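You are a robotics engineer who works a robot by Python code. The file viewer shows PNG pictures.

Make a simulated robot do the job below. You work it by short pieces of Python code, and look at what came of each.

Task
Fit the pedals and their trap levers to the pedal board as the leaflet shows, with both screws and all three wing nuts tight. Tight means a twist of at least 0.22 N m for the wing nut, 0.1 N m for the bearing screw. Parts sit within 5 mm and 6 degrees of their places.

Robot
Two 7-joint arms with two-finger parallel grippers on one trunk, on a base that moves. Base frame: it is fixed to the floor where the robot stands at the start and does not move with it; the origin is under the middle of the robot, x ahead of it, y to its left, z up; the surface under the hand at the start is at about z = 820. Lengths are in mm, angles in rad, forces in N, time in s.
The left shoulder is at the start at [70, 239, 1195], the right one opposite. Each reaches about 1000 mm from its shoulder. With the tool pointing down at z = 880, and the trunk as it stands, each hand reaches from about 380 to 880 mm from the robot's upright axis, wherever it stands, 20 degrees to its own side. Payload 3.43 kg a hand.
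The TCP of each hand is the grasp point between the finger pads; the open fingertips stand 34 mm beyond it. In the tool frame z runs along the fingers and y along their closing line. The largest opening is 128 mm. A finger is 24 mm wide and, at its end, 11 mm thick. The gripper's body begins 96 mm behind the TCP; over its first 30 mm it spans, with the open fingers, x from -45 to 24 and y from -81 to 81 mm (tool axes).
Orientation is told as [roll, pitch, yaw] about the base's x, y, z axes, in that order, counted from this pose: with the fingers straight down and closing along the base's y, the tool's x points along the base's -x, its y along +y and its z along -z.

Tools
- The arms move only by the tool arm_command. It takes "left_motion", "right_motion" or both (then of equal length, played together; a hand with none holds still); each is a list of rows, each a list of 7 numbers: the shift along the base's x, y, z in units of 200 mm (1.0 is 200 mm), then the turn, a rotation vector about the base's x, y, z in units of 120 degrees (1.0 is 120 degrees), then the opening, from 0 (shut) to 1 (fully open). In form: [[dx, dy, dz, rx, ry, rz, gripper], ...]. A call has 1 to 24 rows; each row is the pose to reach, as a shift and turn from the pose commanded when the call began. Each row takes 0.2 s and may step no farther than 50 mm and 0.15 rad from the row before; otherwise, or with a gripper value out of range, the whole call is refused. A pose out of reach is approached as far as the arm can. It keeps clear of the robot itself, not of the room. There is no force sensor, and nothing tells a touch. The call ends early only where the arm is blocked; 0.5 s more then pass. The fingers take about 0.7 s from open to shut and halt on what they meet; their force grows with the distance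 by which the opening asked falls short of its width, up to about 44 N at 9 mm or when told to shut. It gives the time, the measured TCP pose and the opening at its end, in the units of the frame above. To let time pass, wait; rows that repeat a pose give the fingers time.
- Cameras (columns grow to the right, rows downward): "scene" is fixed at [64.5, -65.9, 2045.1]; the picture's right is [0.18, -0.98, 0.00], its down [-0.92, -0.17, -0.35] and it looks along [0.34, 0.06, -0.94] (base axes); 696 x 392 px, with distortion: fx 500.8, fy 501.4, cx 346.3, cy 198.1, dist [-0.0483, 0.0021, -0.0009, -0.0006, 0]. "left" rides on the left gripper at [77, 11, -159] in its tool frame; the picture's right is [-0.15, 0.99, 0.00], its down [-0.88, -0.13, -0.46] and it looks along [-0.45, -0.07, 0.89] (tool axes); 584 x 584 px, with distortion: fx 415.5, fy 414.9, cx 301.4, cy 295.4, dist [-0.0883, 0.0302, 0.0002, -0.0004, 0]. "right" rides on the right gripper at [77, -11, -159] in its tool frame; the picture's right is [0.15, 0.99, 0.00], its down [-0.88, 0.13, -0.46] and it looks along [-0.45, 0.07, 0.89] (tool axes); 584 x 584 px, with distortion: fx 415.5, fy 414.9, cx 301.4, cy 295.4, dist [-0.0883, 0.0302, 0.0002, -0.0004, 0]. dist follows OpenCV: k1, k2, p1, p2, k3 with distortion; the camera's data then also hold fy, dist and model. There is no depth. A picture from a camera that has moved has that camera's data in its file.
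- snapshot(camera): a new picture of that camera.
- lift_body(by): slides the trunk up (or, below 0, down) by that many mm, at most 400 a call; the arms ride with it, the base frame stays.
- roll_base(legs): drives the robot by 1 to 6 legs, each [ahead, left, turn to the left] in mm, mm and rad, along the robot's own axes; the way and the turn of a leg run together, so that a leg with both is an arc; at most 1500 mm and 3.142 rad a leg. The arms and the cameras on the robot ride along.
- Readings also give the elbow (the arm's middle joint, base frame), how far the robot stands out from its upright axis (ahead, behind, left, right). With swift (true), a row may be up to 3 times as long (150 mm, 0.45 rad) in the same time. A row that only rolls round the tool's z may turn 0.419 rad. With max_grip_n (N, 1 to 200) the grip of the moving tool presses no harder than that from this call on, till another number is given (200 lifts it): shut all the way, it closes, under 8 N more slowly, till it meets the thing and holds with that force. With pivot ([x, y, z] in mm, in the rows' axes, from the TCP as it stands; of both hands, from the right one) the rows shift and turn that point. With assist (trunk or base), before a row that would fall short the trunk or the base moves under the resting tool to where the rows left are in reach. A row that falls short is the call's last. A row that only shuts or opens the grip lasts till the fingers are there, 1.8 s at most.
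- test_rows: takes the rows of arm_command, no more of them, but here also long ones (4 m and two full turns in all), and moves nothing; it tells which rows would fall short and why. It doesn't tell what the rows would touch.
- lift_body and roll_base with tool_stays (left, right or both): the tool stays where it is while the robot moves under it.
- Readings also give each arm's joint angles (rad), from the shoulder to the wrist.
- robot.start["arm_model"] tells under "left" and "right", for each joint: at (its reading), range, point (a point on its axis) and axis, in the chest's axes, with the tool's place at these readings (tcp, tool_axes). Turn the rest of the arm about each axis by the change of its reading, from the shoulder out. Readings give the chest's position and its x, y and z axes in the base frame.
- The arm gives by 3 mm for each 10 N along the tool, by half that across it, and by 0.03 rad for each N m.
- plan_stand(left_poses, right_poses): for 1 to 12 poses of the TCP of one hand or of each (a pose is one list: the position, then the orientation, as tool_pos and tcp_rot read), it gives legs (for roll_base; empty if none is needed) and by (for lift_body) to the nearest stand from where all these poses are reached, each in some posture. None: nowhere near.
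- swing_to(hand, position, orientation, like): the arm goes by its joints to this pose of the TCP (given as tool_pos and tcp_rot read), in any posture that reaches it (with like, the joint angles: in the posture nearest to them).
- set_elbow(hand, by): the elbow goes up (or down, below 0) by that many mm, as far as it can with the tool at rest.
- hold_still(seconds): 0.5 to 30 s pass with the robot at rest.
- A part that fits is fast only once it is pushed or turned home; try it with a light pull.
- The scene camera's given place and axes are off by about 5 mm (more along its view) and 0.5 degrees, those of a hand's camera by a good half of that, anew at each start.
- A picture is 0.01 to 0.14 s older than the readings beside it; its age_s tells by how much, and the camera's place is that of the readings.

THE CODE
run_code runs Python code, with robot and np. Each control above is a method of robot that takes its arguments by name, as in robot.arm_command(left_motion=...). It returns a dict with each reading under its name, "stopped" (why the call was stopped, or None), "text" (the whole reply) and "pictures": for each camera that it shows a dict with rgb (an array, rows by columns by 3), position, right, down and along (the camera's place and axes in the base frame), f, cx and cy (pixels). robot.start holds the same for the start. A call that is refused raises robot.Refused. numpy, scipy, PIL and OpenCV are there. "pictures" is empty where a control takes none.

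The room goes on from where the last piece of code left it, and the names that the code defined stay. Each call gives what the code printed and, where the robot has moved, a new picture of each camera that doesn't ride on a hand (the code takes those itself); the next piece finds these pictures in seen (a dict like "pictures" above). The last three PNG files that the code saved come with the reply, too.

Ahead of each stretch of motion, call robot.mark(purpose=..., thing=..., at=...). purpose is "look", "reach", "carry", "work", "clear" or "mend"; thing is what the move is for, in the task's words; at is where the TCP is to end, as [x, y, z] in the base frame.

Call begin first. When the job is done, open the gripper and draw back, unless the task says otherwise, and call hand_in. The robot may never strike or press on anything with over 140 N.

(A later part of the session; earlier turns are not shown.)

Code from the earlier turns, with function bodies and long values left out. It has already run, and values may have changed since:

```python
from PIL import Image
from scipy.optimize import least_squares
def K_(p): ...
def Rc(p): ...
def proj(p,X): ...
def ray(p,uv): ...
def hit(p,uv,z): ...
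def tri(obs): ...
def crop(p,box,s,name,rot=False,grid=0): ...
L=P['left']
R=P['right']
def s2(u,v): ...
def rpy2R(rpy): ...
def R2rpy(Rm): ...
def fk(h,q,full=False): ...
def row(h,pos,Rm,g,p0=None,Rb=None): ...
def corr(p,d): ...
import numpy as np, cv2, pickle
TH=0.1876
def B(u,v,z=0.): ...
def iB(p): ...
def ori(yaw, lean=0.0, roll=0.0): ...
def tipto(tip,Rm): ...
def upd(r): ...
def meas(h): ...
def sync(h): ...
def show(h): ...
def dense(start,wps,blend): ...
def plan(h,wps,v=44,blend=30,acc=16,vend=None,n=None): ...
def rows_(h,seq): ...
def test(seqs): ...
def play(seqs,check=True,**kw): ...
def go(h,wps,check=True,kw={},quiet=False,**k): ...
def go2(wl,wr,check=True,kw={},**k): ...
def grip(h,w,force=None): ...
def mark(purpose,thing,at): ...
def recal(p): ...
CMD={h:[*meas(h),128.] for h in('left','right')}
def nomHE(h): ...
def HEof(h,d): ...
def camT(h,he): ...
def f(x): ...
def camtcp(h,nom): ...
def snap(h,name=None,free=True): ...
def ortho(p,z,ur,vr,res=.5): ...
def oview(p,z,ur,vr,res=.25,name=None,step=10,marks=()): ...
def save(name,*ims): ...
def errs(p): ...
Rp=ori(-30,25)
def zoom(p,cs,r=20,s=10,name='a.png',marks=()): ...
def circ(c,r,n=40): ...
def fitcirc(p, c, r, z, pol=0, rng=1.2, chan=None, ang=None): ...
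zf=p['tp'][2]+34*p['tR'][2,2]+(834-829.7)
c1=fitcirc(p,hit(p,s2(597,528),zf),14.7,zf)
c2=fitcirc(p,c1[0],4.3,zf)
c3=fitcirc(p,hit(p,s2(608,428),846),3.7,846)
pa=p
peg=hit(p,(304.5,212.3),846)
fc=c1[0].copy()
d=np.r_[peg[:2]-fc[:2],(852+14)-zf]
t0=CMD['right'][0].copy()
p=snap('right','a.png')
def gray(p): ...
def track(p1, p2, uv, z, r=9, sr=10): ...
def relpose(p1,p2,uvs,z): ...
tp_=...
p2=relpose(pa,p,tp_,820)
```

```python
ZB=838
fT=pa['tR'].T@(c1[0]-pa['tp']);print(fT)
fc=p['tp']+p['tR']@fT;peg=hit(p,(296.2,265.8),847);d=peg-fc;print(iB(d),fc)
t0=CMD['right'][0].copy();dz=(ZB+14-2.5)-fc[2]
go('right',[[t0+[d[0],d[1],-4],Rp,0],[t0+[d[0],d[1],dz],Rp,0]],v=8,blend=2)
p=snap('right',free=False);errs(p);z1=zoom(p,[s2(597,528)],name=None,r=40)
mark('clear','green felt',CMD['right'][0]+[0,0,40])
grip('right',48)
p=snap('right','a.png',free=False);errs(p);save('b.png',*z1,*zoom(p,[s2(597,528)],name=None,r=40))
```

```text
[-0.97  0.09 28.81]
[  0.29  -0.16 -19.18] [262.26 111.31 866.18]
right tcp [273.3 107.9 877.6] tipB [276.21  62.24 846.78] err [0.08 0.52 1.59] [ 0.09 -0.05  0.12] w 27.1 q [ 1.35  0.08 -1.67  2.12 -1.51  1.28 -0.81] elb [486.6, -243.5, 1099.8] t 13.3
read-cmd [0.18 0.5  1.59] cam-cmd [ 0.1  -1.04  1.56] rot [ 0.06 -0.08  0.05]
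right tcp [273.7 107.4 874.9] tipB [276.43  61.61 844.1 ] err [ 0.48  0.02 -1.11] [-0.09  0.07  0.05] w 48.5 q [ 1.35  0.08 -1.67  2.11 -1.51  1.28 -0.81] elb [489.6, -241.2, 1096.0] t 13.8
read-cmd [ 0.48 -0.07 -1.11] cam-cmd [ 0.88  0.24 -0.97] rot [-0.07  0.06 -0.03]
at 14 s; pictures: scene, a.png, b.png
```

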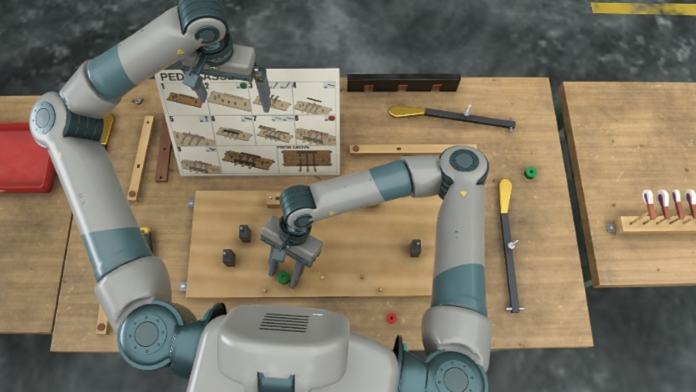

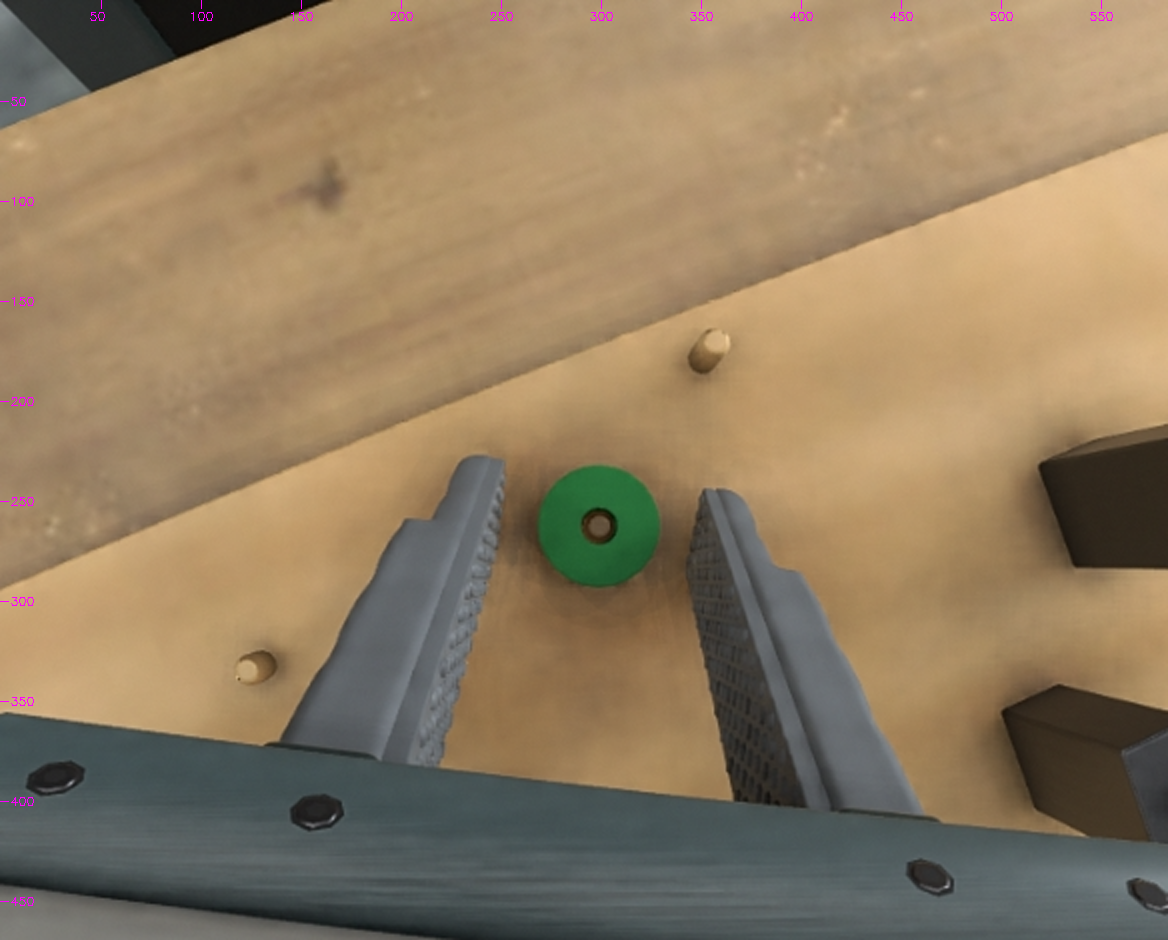

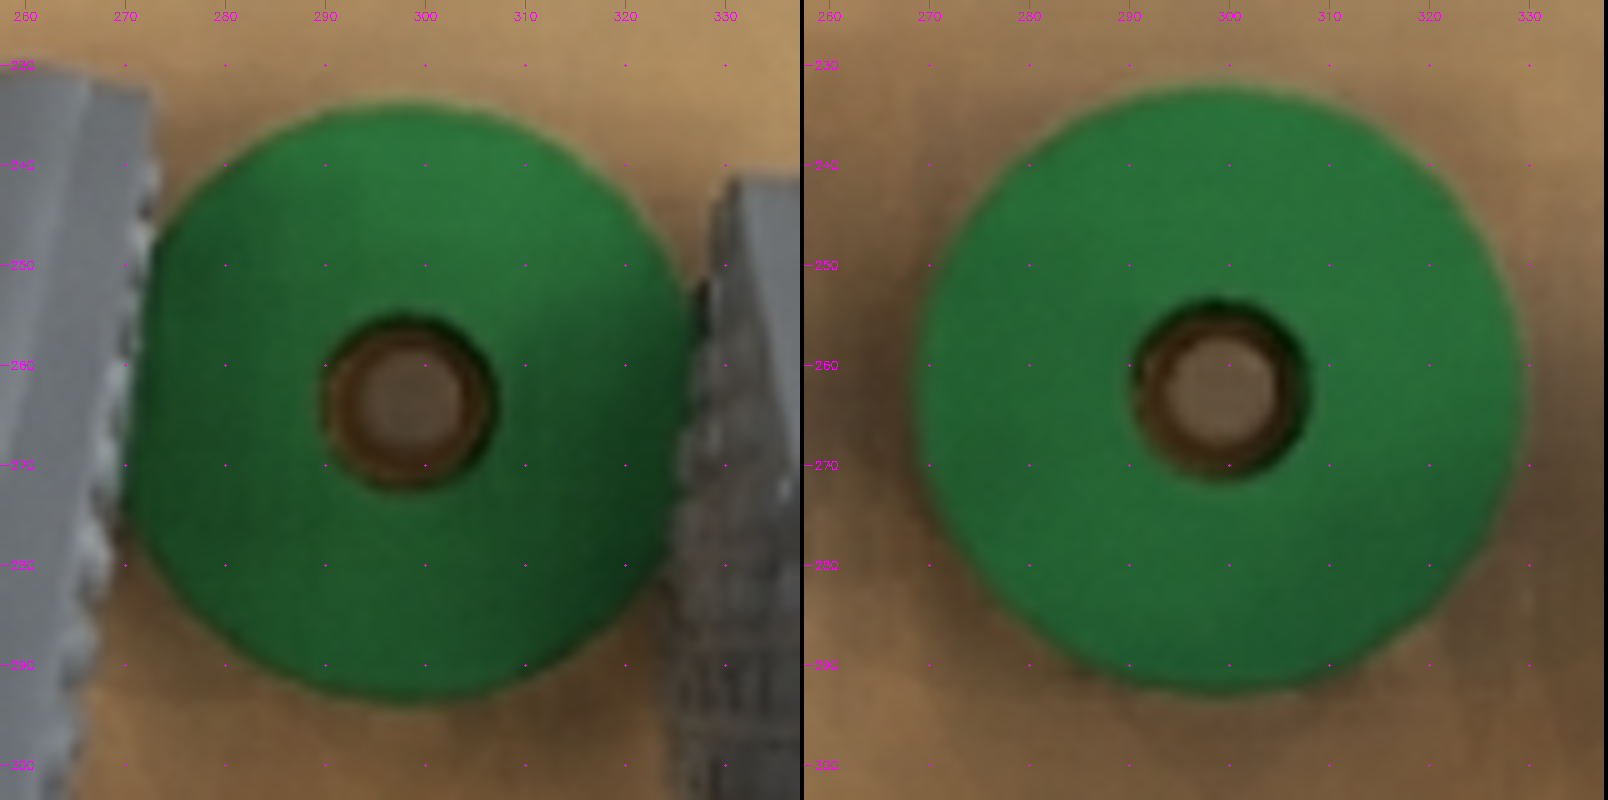

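```python
peg2=hit(pa,(153,273.5),847);peg3=hit(pa,(8.5,335),847);print(iB(peg2),iB(peg3),iB(hit(pa,(354.5,133.5),856)))
def blob(p,c,z,col='g',r=30):
    uv=proj(p,c)[0];im=p['rgb'].astype(int)
    m=((im[...,1]-im[...,0]>25)&(im[...,1]-im[...,2]>10)) if col=='g' else ((im[...,0]>1.9*im[...,1])&(im[...,0]>70))
    n,lab,stt,cen=cv2.connectedComponentsWithStats(m.astype('u1'));k=[i for i in range(1,n) if stt[i,4]>200];i=min(k,key=lambda i:np.linalg.norm(cen[i]-uv))
    return hit(p,cen[i],z)
def tipfor(c,Rm,z,s=5):
    x=Rm[:,0].copy();x[2]=0;x/=np.linalg.norm(x);return tipto(np.r_[c[:2]+s*x[:2],z],Rm)
g1=hit(R,s2(614,529),834);print(iB(g1))
Rp=ori(-30,23)
mark('reach','green felt',tipfor(g1,Rp,829))
t0=CMD['right'][0].copy()
go('right',[[t0+[0,0,75],Rp,48],[tipfor(B(500,-230),Rp,915),Rp,50],[tipfor(g1,Rp,870),Rp,50]])
p=snap('right','a.png');errs(p)
c=blob(p,g1,834);c1=fitcirc(p,c,14.8,834);print(iB(c),iB(c1[0]),c1[1:])
```

```text
[278.86 -34.07 847.  ] [ 279.28 -125.92  847.  ] [249.5 101.8 856. ]
[ 555.92 -267.45  834.  ]
right tcp [ 605.7 -162.9  899.9] tipB [ 553.31 -266.49  868.53] err [ 1.83 -1.1  -1.4 ] [-0.25 -0.24 -0.16] w 49.3 q [ 1.42  0.54 -1.52  1.43 -1.32  1.66 -1.91] elb [448.4, -431.7, 1142.3] t 17.7
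read-cmd [ 1.59 -1.42 -1.4 ] cam-cmd [ 1.51 -1.15 -1.15] rot [-0.29 -0.13 -0.18]
[ 555.79 -266.37  834.  ] [ 555.89 -266.38  834.  ] (np.float64(14.806790874651337), 0.08988290491001447)
at 18 s; pictures: scene, a.png
```

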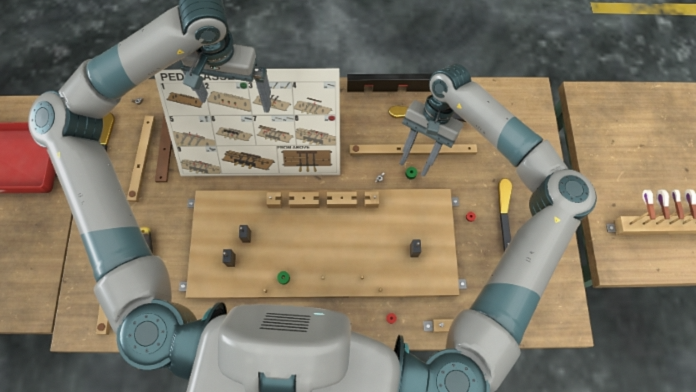

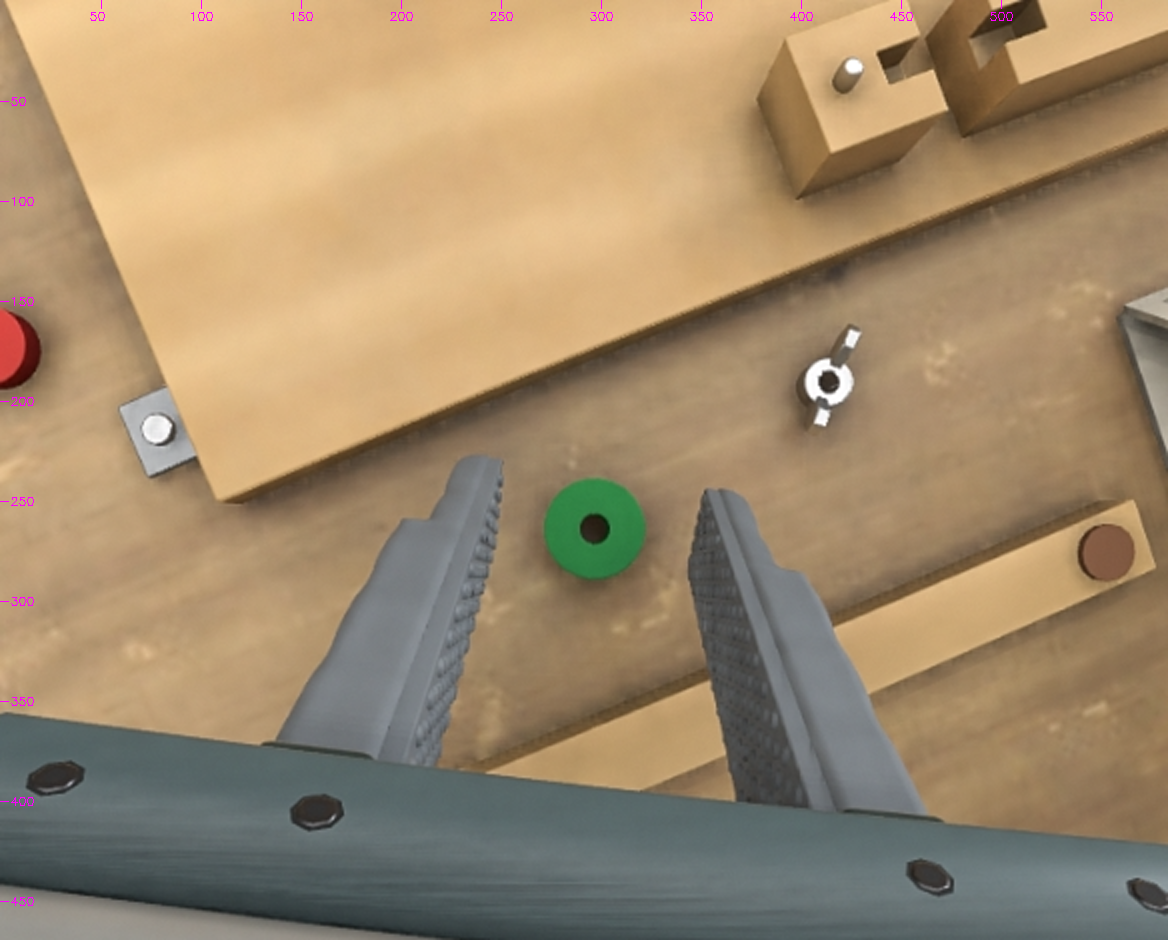

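```python
p_g1=p
def felt_pick_carry(c,peg,Rg,Rp,via):
    go('right',[[tipfor(c,Rg,829),Rg,46]],v=25)
    grip('right',0,20)
    p=snap('right',free=False);errs(p);cc=fitcirc(p,blob(p,c,834),14.8,834);fT=p['tR'].T@(cc[0]-p['tp']);print(iB(cc[0]),cc[1:],fT)
    end=np.r_[peg[:2],853+14]-Rp@fT
    mark('carry','green felt',end-[0,0,17])
    go('right',[[CMD['right'][0]+[0,0,70],Rg,0]]+via+[[end+[0,0,35],Rp,0],[end,Rp,0]],blend=25)
    p=snap('right','a.png');errs(p);zoom(p,[s2(597,528)],name='b.png',r=40)
    return p,fT
p,fT=felt_pick_carry(c1[0],peg2,Rp,Rp,[[tipfor(B(440,-160),Rp,915),Rp,0]])
```

```text
right tcp [ 604.1 -159.4  861. ] tipB [ 552.19 -262.66  829.72] err [0.47 1.36 0.7 ] [-0.12  0.14 -0.1 ] w 47.1 q [ 1.36  0.53 -1.54  1.41 -1.36  1.62 -1.93] elb [449.0, -428.3, 1119.7] t 19.2
right tcp [ 604.5 -159.8  861.1] tipB [ 552.51 -263.12  829.82] err [0.87 0.96 0.8 ] [-0.12  0.14 -0.1 ] w 28.4 q [ 1.36  0.53 -1.54  1.4  -1.36  1.62 -1.94] elb [449.0, -428.3, 1119.7] t 20.6
read-cmd [1.03 0.78 0.8 ] cam-cmd [-0.29  0.13 -0.59] rot [-0.15  0.14 -0.07]
[ 556.73 -266.19  834.  ] (np.float64(14.729785198322952), 0.07800268941656646) [-3.22  0.09 27.33]
right tcp [288.1  17.1 897. ] tipB [274.62 -30.38 865.72] err [0.52 1.2  3.59] [-0.22  0.17 -0.06] w 28.4 q [ 1.37  0.29 -1.63  2.29 -1.5   1.33 -0.84] elb [481.0, -330.5, 1109.8] t 23.7
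read-cmd [0.74 1.08 3.59] cam-cmd [-0.53  1.28  2.19] rot [-0.23  0.18 -0.08]
at 24 s; pictures: scene, a.png, b.png
```

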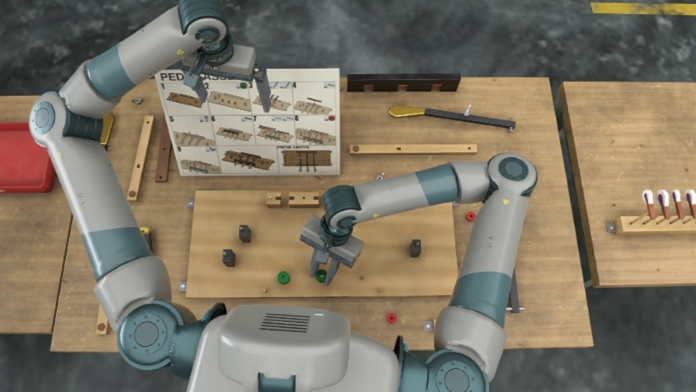

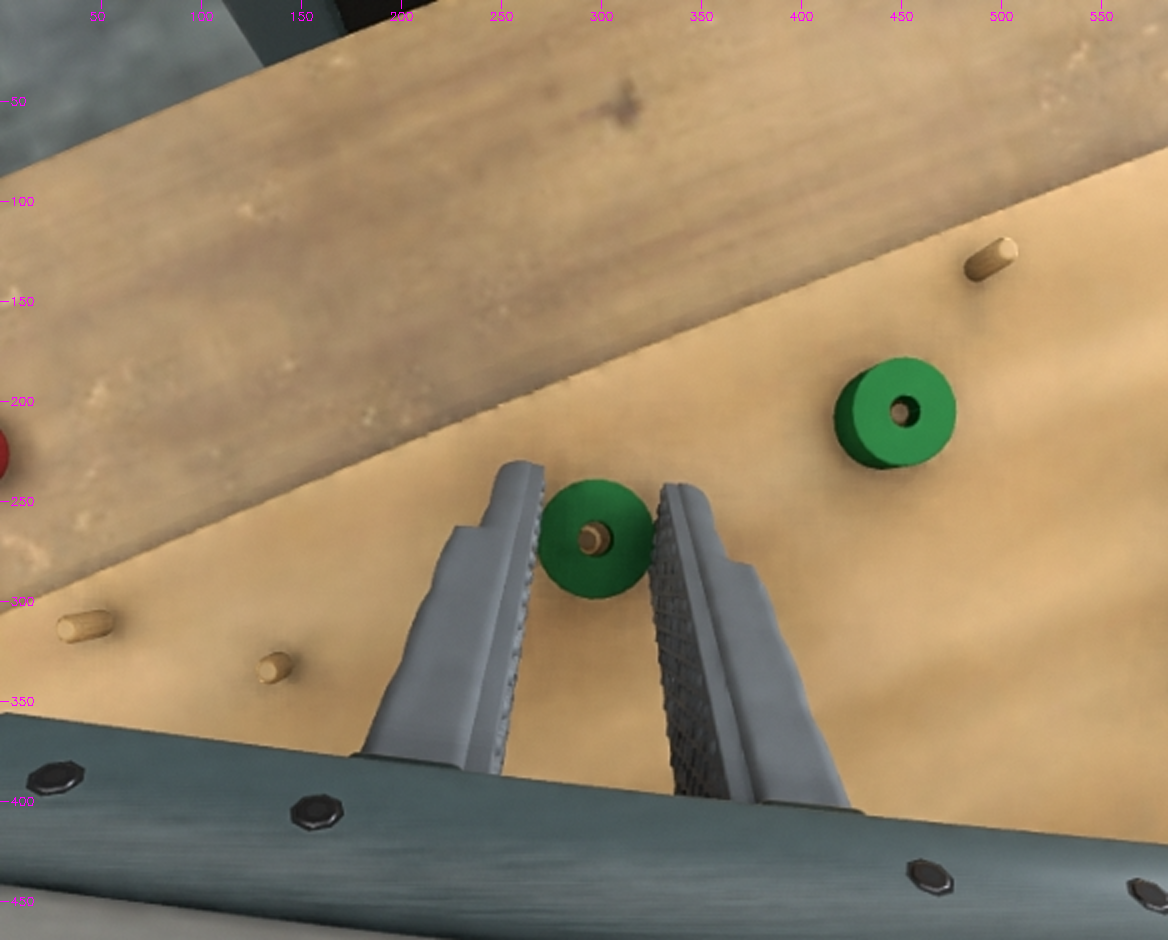

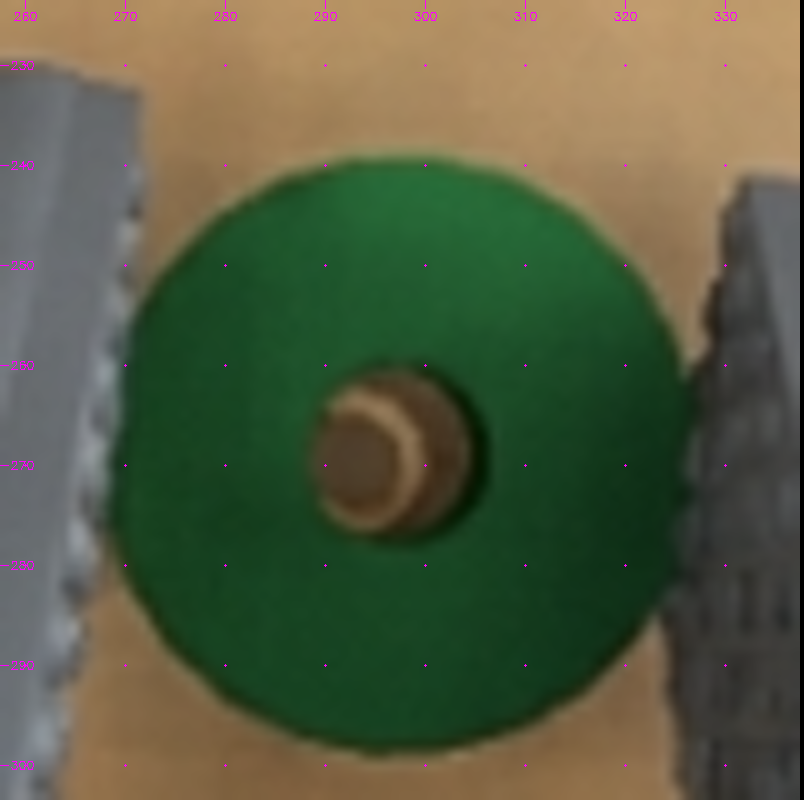

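```python
pb=p
p=snap('right',free=False);errs(p);print(p['nom'][0]-pb['nom'][0],p['age_s'])
for uv in [s2(625,105),s2(250,208),s2(905,411)]:
    print(track(pb,p,uv,820)[0]-uv)
zoom(p,[s2(597,535)],name='b.png',r=20)
```

```text
read-cmd [0.67 0.29 1.66] cam-cmd [-0.6   0.49  0.26] rot [-0.23  0.18 -0.08]
[0. 0. 0.] 0.042
[-0.01 -0.02]
[0.02 0.05]
[ 0.01 -0.02]
at 24 s; pictures: b.png
```

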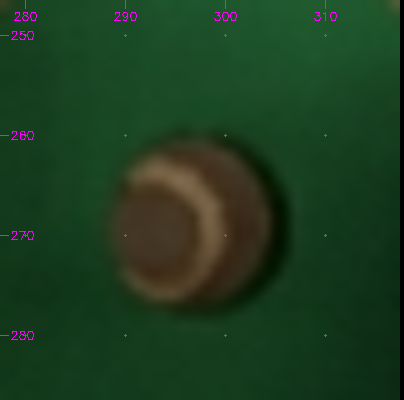

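```python
def felt_set(p,fT,uv,Rp):
    fc=p['tp']+p['tR']@fT;peg=hit(p,uv,847);d=peg-fc;print('peg',iB(peg),'d',iB(d))
    t0=CMD['right'][0].copy();dz=(ZB+14-3)-fc[2]
    go('right',[[t0+[d[0],d[1],-5],Rp,0],[t0+[d[0],d[1],dz],Rp,0]],v=8,blend=2)
    p=snap('right',free=False);errs(p);z1=zoom(p,[s2(597,528)],name=None,r=40)
    mark('clear','green felt',CMD['right'][0]+[0,0,40])
    grip('right',48)
    p=snap('right',free=False);errs(p);save('b.png',*z1,*zoom(p,[s2(597,528)],name=None,r=40))
felt_set(pb,fT,(292.8,269.5),Rp)
peg3=hit(pb,s2(269,669),847);print('peg3',iB(peg3))
g2=hit(R,s2(91,548),834);print(iB(g2))
Rg=ori(-45,23)
mark('reach','green felt',tipfor(g2,Rg,829))
t0=CMD['right'][0].copy()
go('right',[[t0+[0,0,95],Rp,48],[tipfor(B(490,-480),Rg,945),Rg,50],[tipfor(g2,Rg,872),Rg,50]])
p=snap('right','a.png');errs(p)
c=blob(p,g2,834);c1=fitcirc(p,c,14.8,834);print(iB(c),iB(c1[0]),c1[1:])
```

```text
peg [278.56 -35.03 847.  ] d [ -0.29  -1.65 -21.93]
right tcp [288.3  15.3 879.4] tipB [274.5  -32.15 848.12] err [0.78 0.29 3.99] [-0.12  0.14  0.01] w 28.4 q [ 1.34  0.3  -1.66  2.28 -1.54  1.33 -0.85] elb [476.3, -336.0, 1094.5] t 24.6
read-cmd [0.82 0.14 3.99] cam-cmd [-2.54  1.12  3.39] rot [-0.12  0.19 -0.02]
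right tcp [286.7  17.  874.7] tipB [273.36 -30.23 843.37] err [-0.82  1.99 -0.71] [-0.2  -0.08 -0.05] w 48.3 q [ 1.34  0.3  -1.66  2.28 -1.55  1.33 -0.85] elb [475.8, -335.0, 1096.1] t 25.4
read-cmd [-0.44  2.1  -0.71] cam-cmd [-1.97 -0.86 -0.65] rot [-0.2  -0.06  0.03]
peg3 [ 278.01 -128.38  847.  ]
[ 553.92 -583.98  834.  ]
right tcp [ 658.9 -477.   902. ] tipB [ 549.08 -582.18  870.66] err [-1.06 -1.91 -1.3 ] [-0.02 -0.22  0.12] w 49.2 q [ 1.44  0.79 -1.5   0.87 -1.38  1.79 -2.45] elb [391.7, -520.0, 1153.1] t 30.7
read-cmd [-1.4  -1.68 -1.3 ] cam-cmd [-2.66 -1.59 -2.  ] rot [-0.12 -0.19  0.12]
[ 553.87 -584.64  834.  ] [ 554.01 -584.76  834.  ] (np.float64(14.761813337282145), 0.10742225730614385)
at 31 s; pictures: scene, b.png, a.png
```

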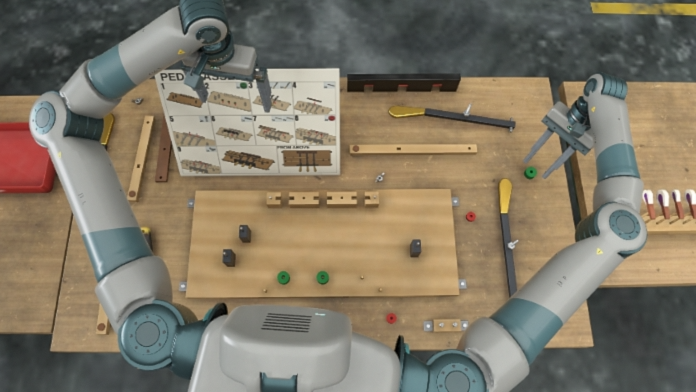

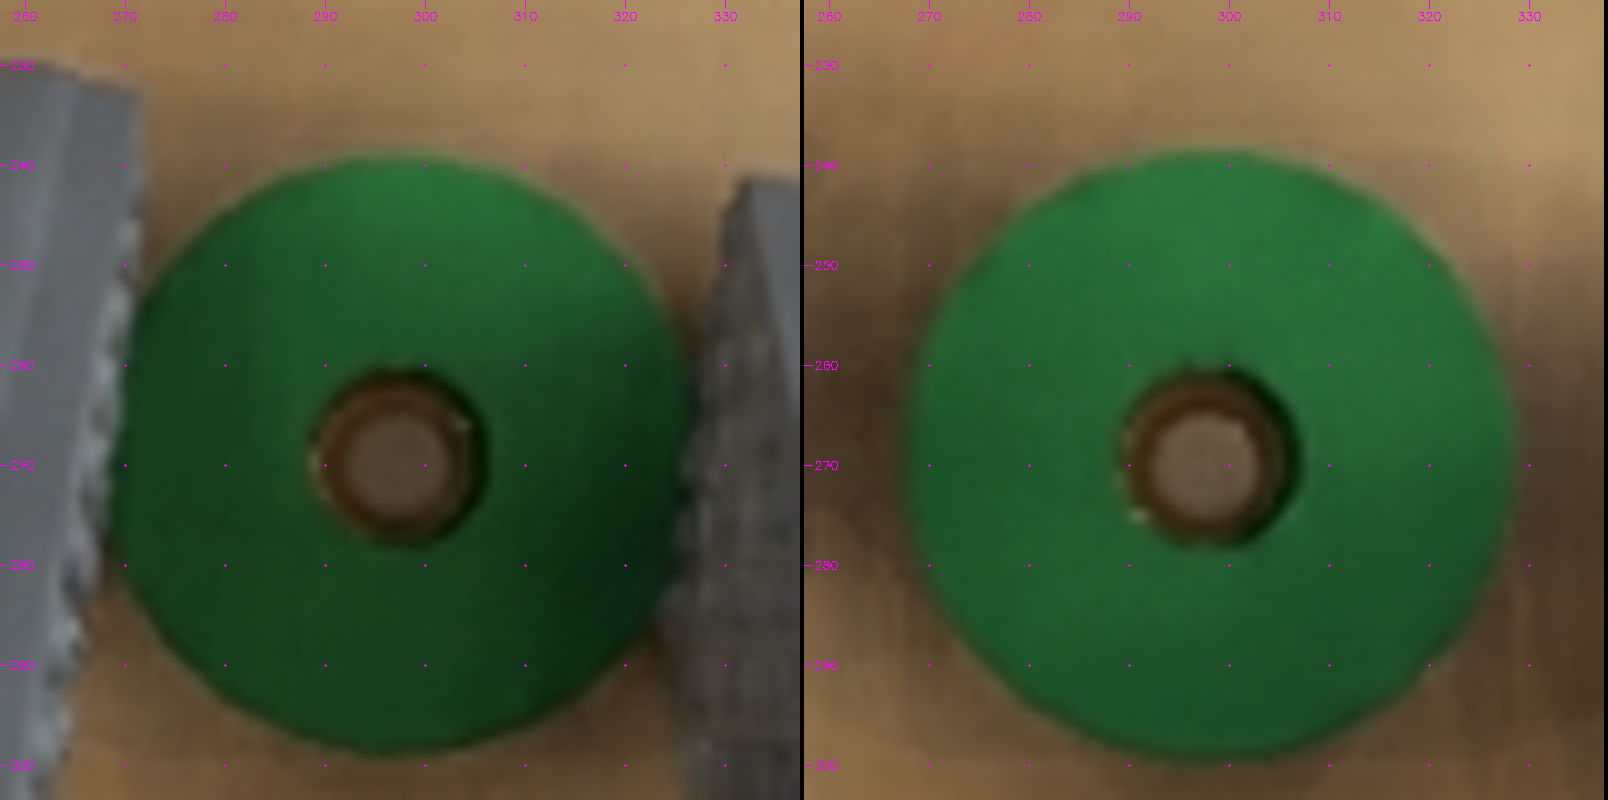

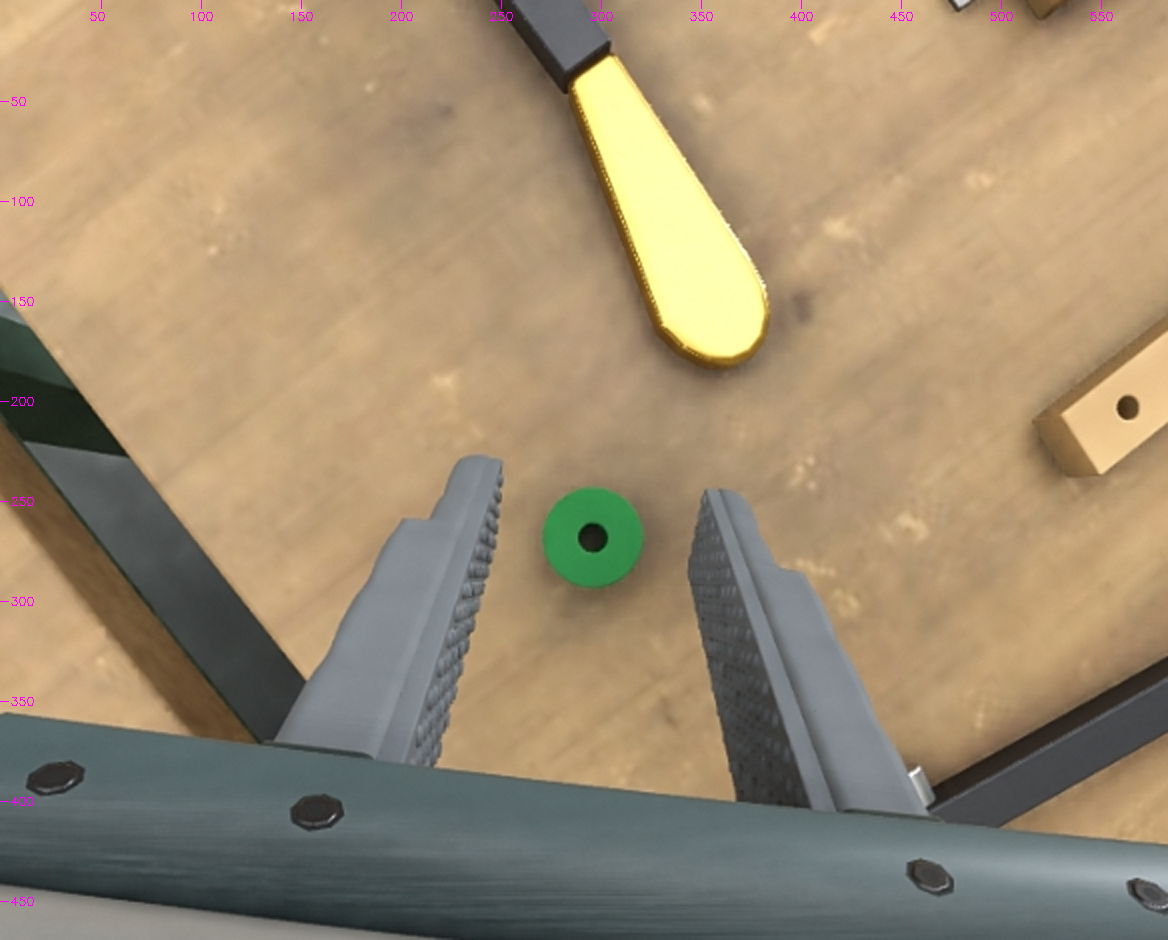

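```python
p_g2=p
p,fT=felt_pick_carry(c1[0],peg3,Rg,Rp,[[tipfor(B(490,-470),Rg,935),Rg,0],[tipfor(B(330,-190),Rp,925),Rp,0]])
```

```text
right tcp [ 659.4 -474.4  860.3] tipB [ 549.98 -579.62  829.01] err [-0.8   1.44  0.  ] [ 0.11 -0.03  0.06] w 47.6 q [ 1.38  0.76 -1.5   0.81 -1.38  1.74 -2.49] elb [395.8, -510.5, 1133.7] t 32.2
right tcp [ 659.9 -474.2  860.5] tipB [ 550.4  -579.58  829.22] err [-0.3   1.64  0.2 ] [-0.04  0.13  0.09] w 27.4 q [ 1.38  0.76 -1.51  0.81 -1.39  1.74 -2.5 ] elb [396.1, -511.1, 1133.3] t 33.7
read-cmd [0.01 1.67 0.2 ] cam-cmd [-1.79 -0.48  0.52] rot [0.04 0.16 0.12]
[ 553.54 -584.57  834.  ] (np.float64(14.783454688286838), 0.07615980247600912) [-3.39  0.07 27.54]
right tcp [306.5 -73.8 894. ] tipB [ 275.78 -123.05  862.72] err [2.24 3.06 0.32] [-0.12  0.14 -0.1 ] w 27.3 q [ 1.35  0.56 -1.59  2.38 -1.46  1.39 -1.  ] elb [441.9, -440.2, 1104.6] t 38.0
read-cmd [2.77 2.59 0.32] cam-cmd [ 1.62  3.62 -0.58] rot [-0.1   0.18 -0.13]
at 38 s; pictures: scene, a.png, b.png
```

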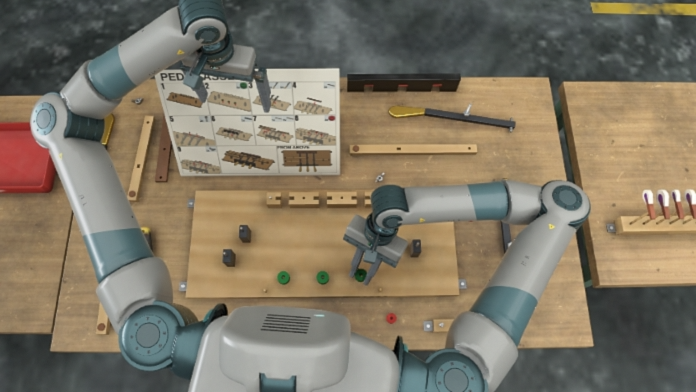

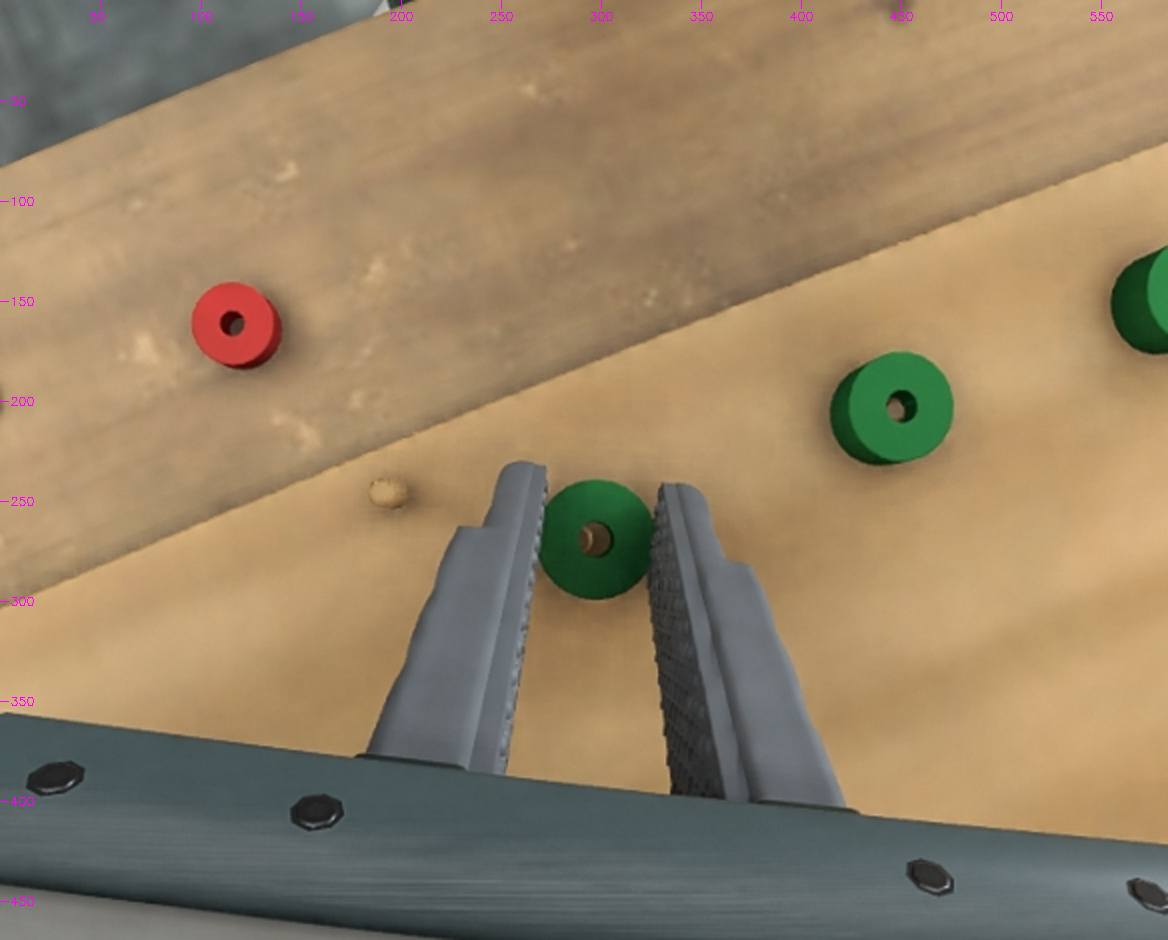

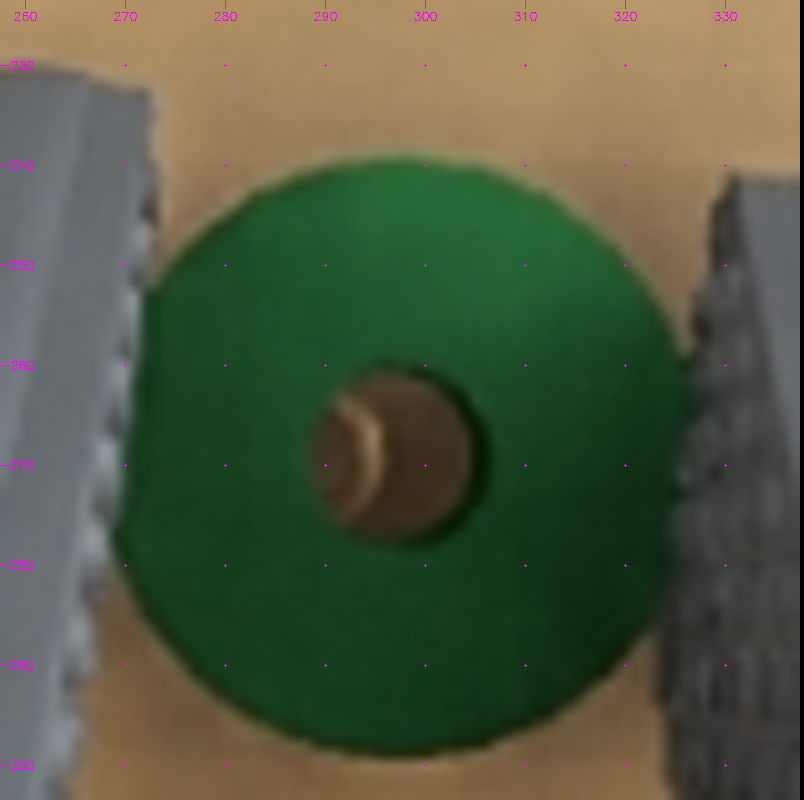

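```python
felt_set(p,fT,(288.7,269.3),Rp)
S2=snap('scene')
a=oview(S2,835,(100,860),(-680,700),1.0,step=50,name='a.png')
a=ortho(R,835,(300,800),(-640,-180),.6);Image.fromarray(oview(R,835,(250,800),(-640,-180),.6,step=20)).save('c.png')
```

```text
peg [ 278.06 -129.94  847.  ] d [ -1.33  -3.59 -19.93]
right tcp [305.  -79.3 878.5] tipB [ 273.24 -128.06  847.26] err [ 0.33 -0.97  2.84] [0.14 0.23 0.03] w 27.3 q [ 1.32  0.57 -1.61  2.38 -1.5   1.39 -1.03] elb [436.1, -445.0, 1092.7] t 39.0
read-cmd [ 0.14 -1.02  2.84] cam-cmd [-0.36 -1.68  1.86] rot [ 0.08  0.18 -0.03]
right tcp [306.4 -78.7 876.5] tipB [ 275.01 -127.74  845.16] err [ 1.73 -0.37  0.84] [ 0.18 -0.27 -0.05] w 48.1 q [ 1.32  0.58 -1.61  2.38 -1.51  1.39 -1.02] elb [435.8, -445.6, 1094.3] t 39.5
read-cmd [ 1.63 -0.69  0.84] cam-cmd [ 1.28 -1.12  0.98] rot [ 0.16 -0.31 -0.11]
at 40 s; pictures: scene, b.png, a.png, c.png
```

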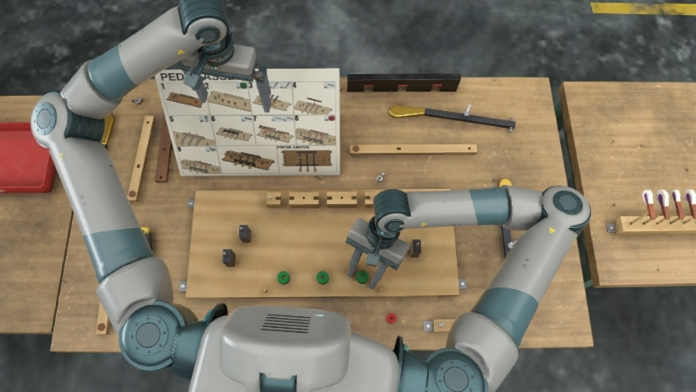

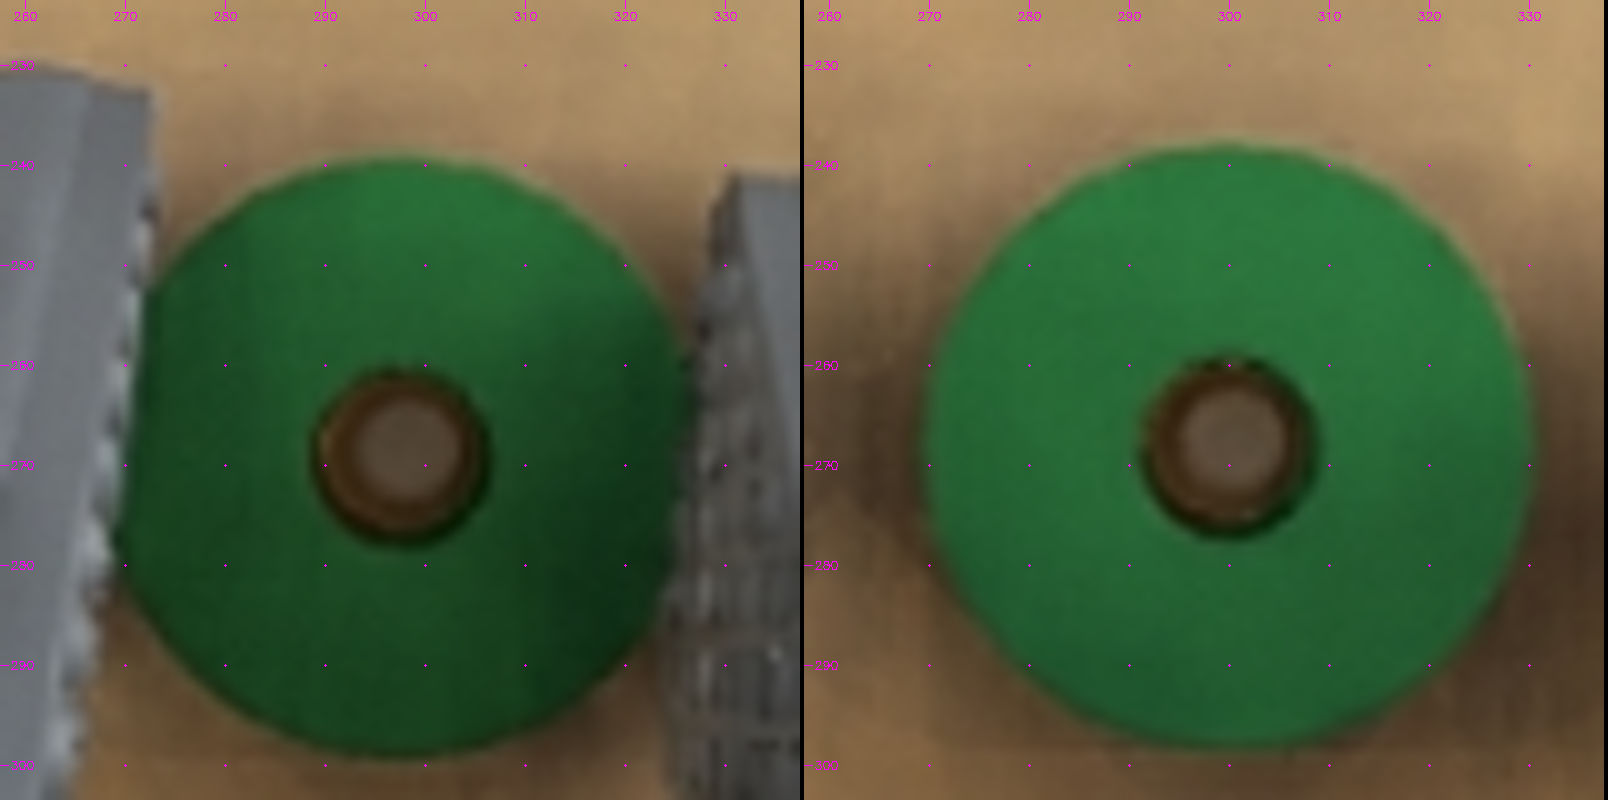

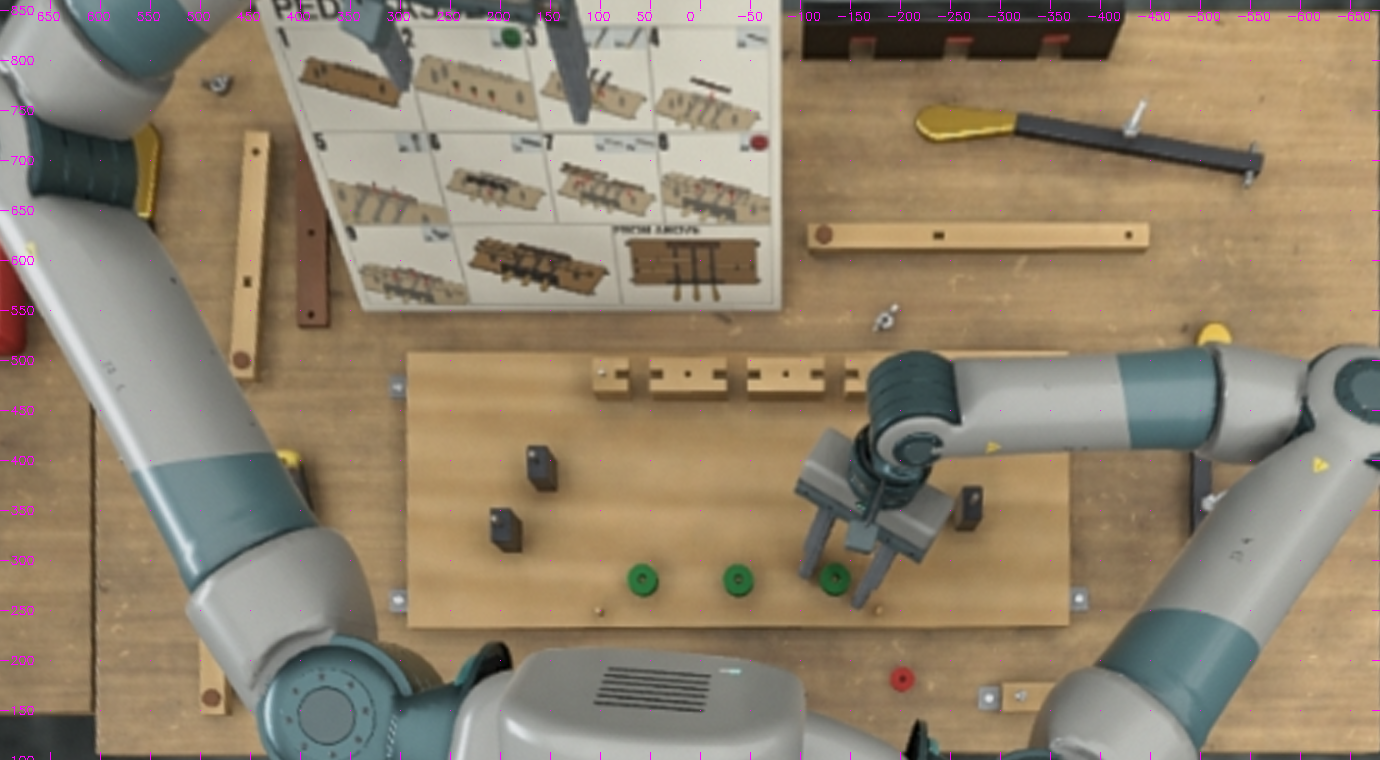

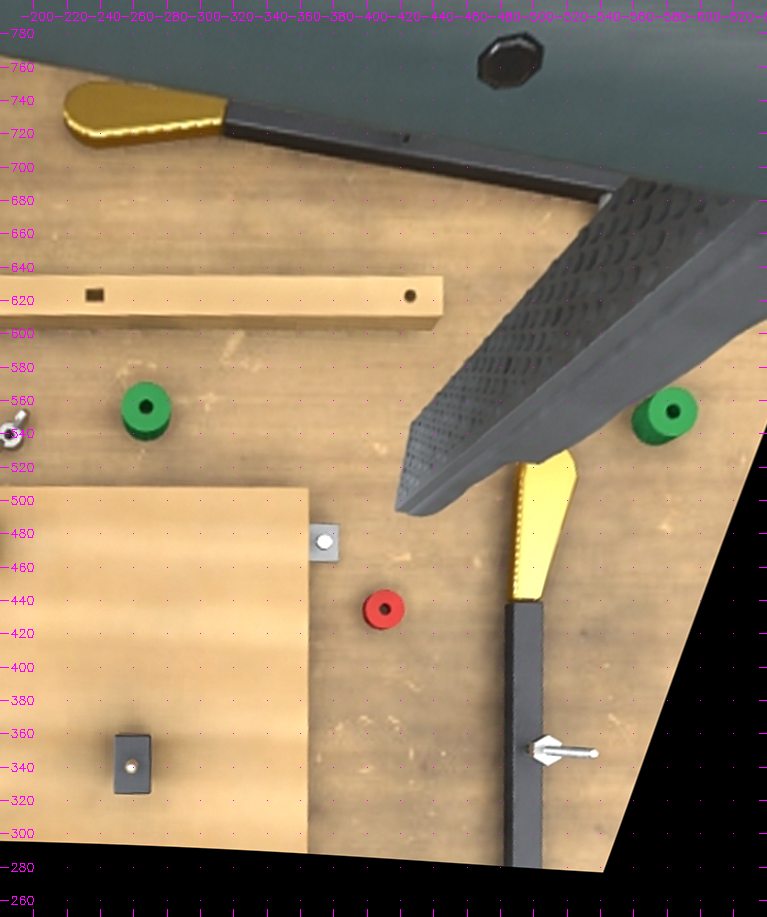

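```python
for z in (880,940,1000):
    Rq=ori(0,65)
    s=[[tipto(B(300,-30,z+40),Rq),Rq,20]]+[[tipto(B(u,0,z),Rq),Rq,20] for u in range(260,19,-20)]
    print(z,test({'right':s})[:260])
print('blocks')
for nm,o in {'pin':[(R,s2(811,401)),(p_g1,s2(853,67))],'c1':[(R,s2(791,429)),(p_g1,s2(830,153))],'c2':[(R,s2(791,367)),(p_g1,s2(786,37))],'c3':[(R,s2(859,427)),(p_g1,s2(947,110))],'corner':[(R,s2(436,457)),(p_g1,s2(218,500))],'levhole':[(R,s2(364,639)),(p_g2,s2(1127,407))],'nut':[(R,s2(757,498)),(p_g1,s2(829,382))],'joint':[(R,s2(166,349)),(p_g2,s2(566,74))],'joint2':[(R,s2(195,346)),(p_g2,s2(609,43))]}.items():
    X,e=tri(o);print(nm,iB(X),e)
save('a.png',oview(R,864,(440,520),(-200,20),.16,step=10))
save('b.png',oview(L,864,(440,520),(-100,120),.16,step=10))
```

```text
880 every row is in reach
940 right hand would fall short: row 11, 12, 13, 14 (row 11: the arm would meet the robot's body; short by 23.0 mm and 0.0 rad; the last pose is in reach with the trunk moved by 100.0 mm; with assist the robot looks for a place from which the rows are in reach)
1000 right hand would fall short: row 8, 9, 10, 11, 12, 13, 14 (row 8: the arm would meet the robot's body; short by 21.0 mm and 0.0 rad; the last pose is in reach with the trunk moved by 150.0 mm; with assist the robot looks for a place from which the rows are in 
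blocks
pin [ 473.96 -166.66  875.72] [0.82, 0.82]
c1 [ 489.66 -175.27  867.91] [0.38, 0.38]
c2 [ 458.31 -175.99  868.26] [0.73, 0.73]
c3 [ 489.7  -140.25  866.68] [1.0, 1.0]
corner [ 506.8  -364.19  836.35] [0.95, 0.95]
levhole [ 622.56 -426.13  835.12] [0.43, 0.43]
nut [ 541.93 -183.61  829.05] [0.19, 0.19]
joint [ 440.16 -507.42  829.59] [0.46, 0.46]
joint2 [ 439.75 -491.11  828.81] [0.4, 0.4]
at 40 s; pictures: scene, a.png, b.png
```

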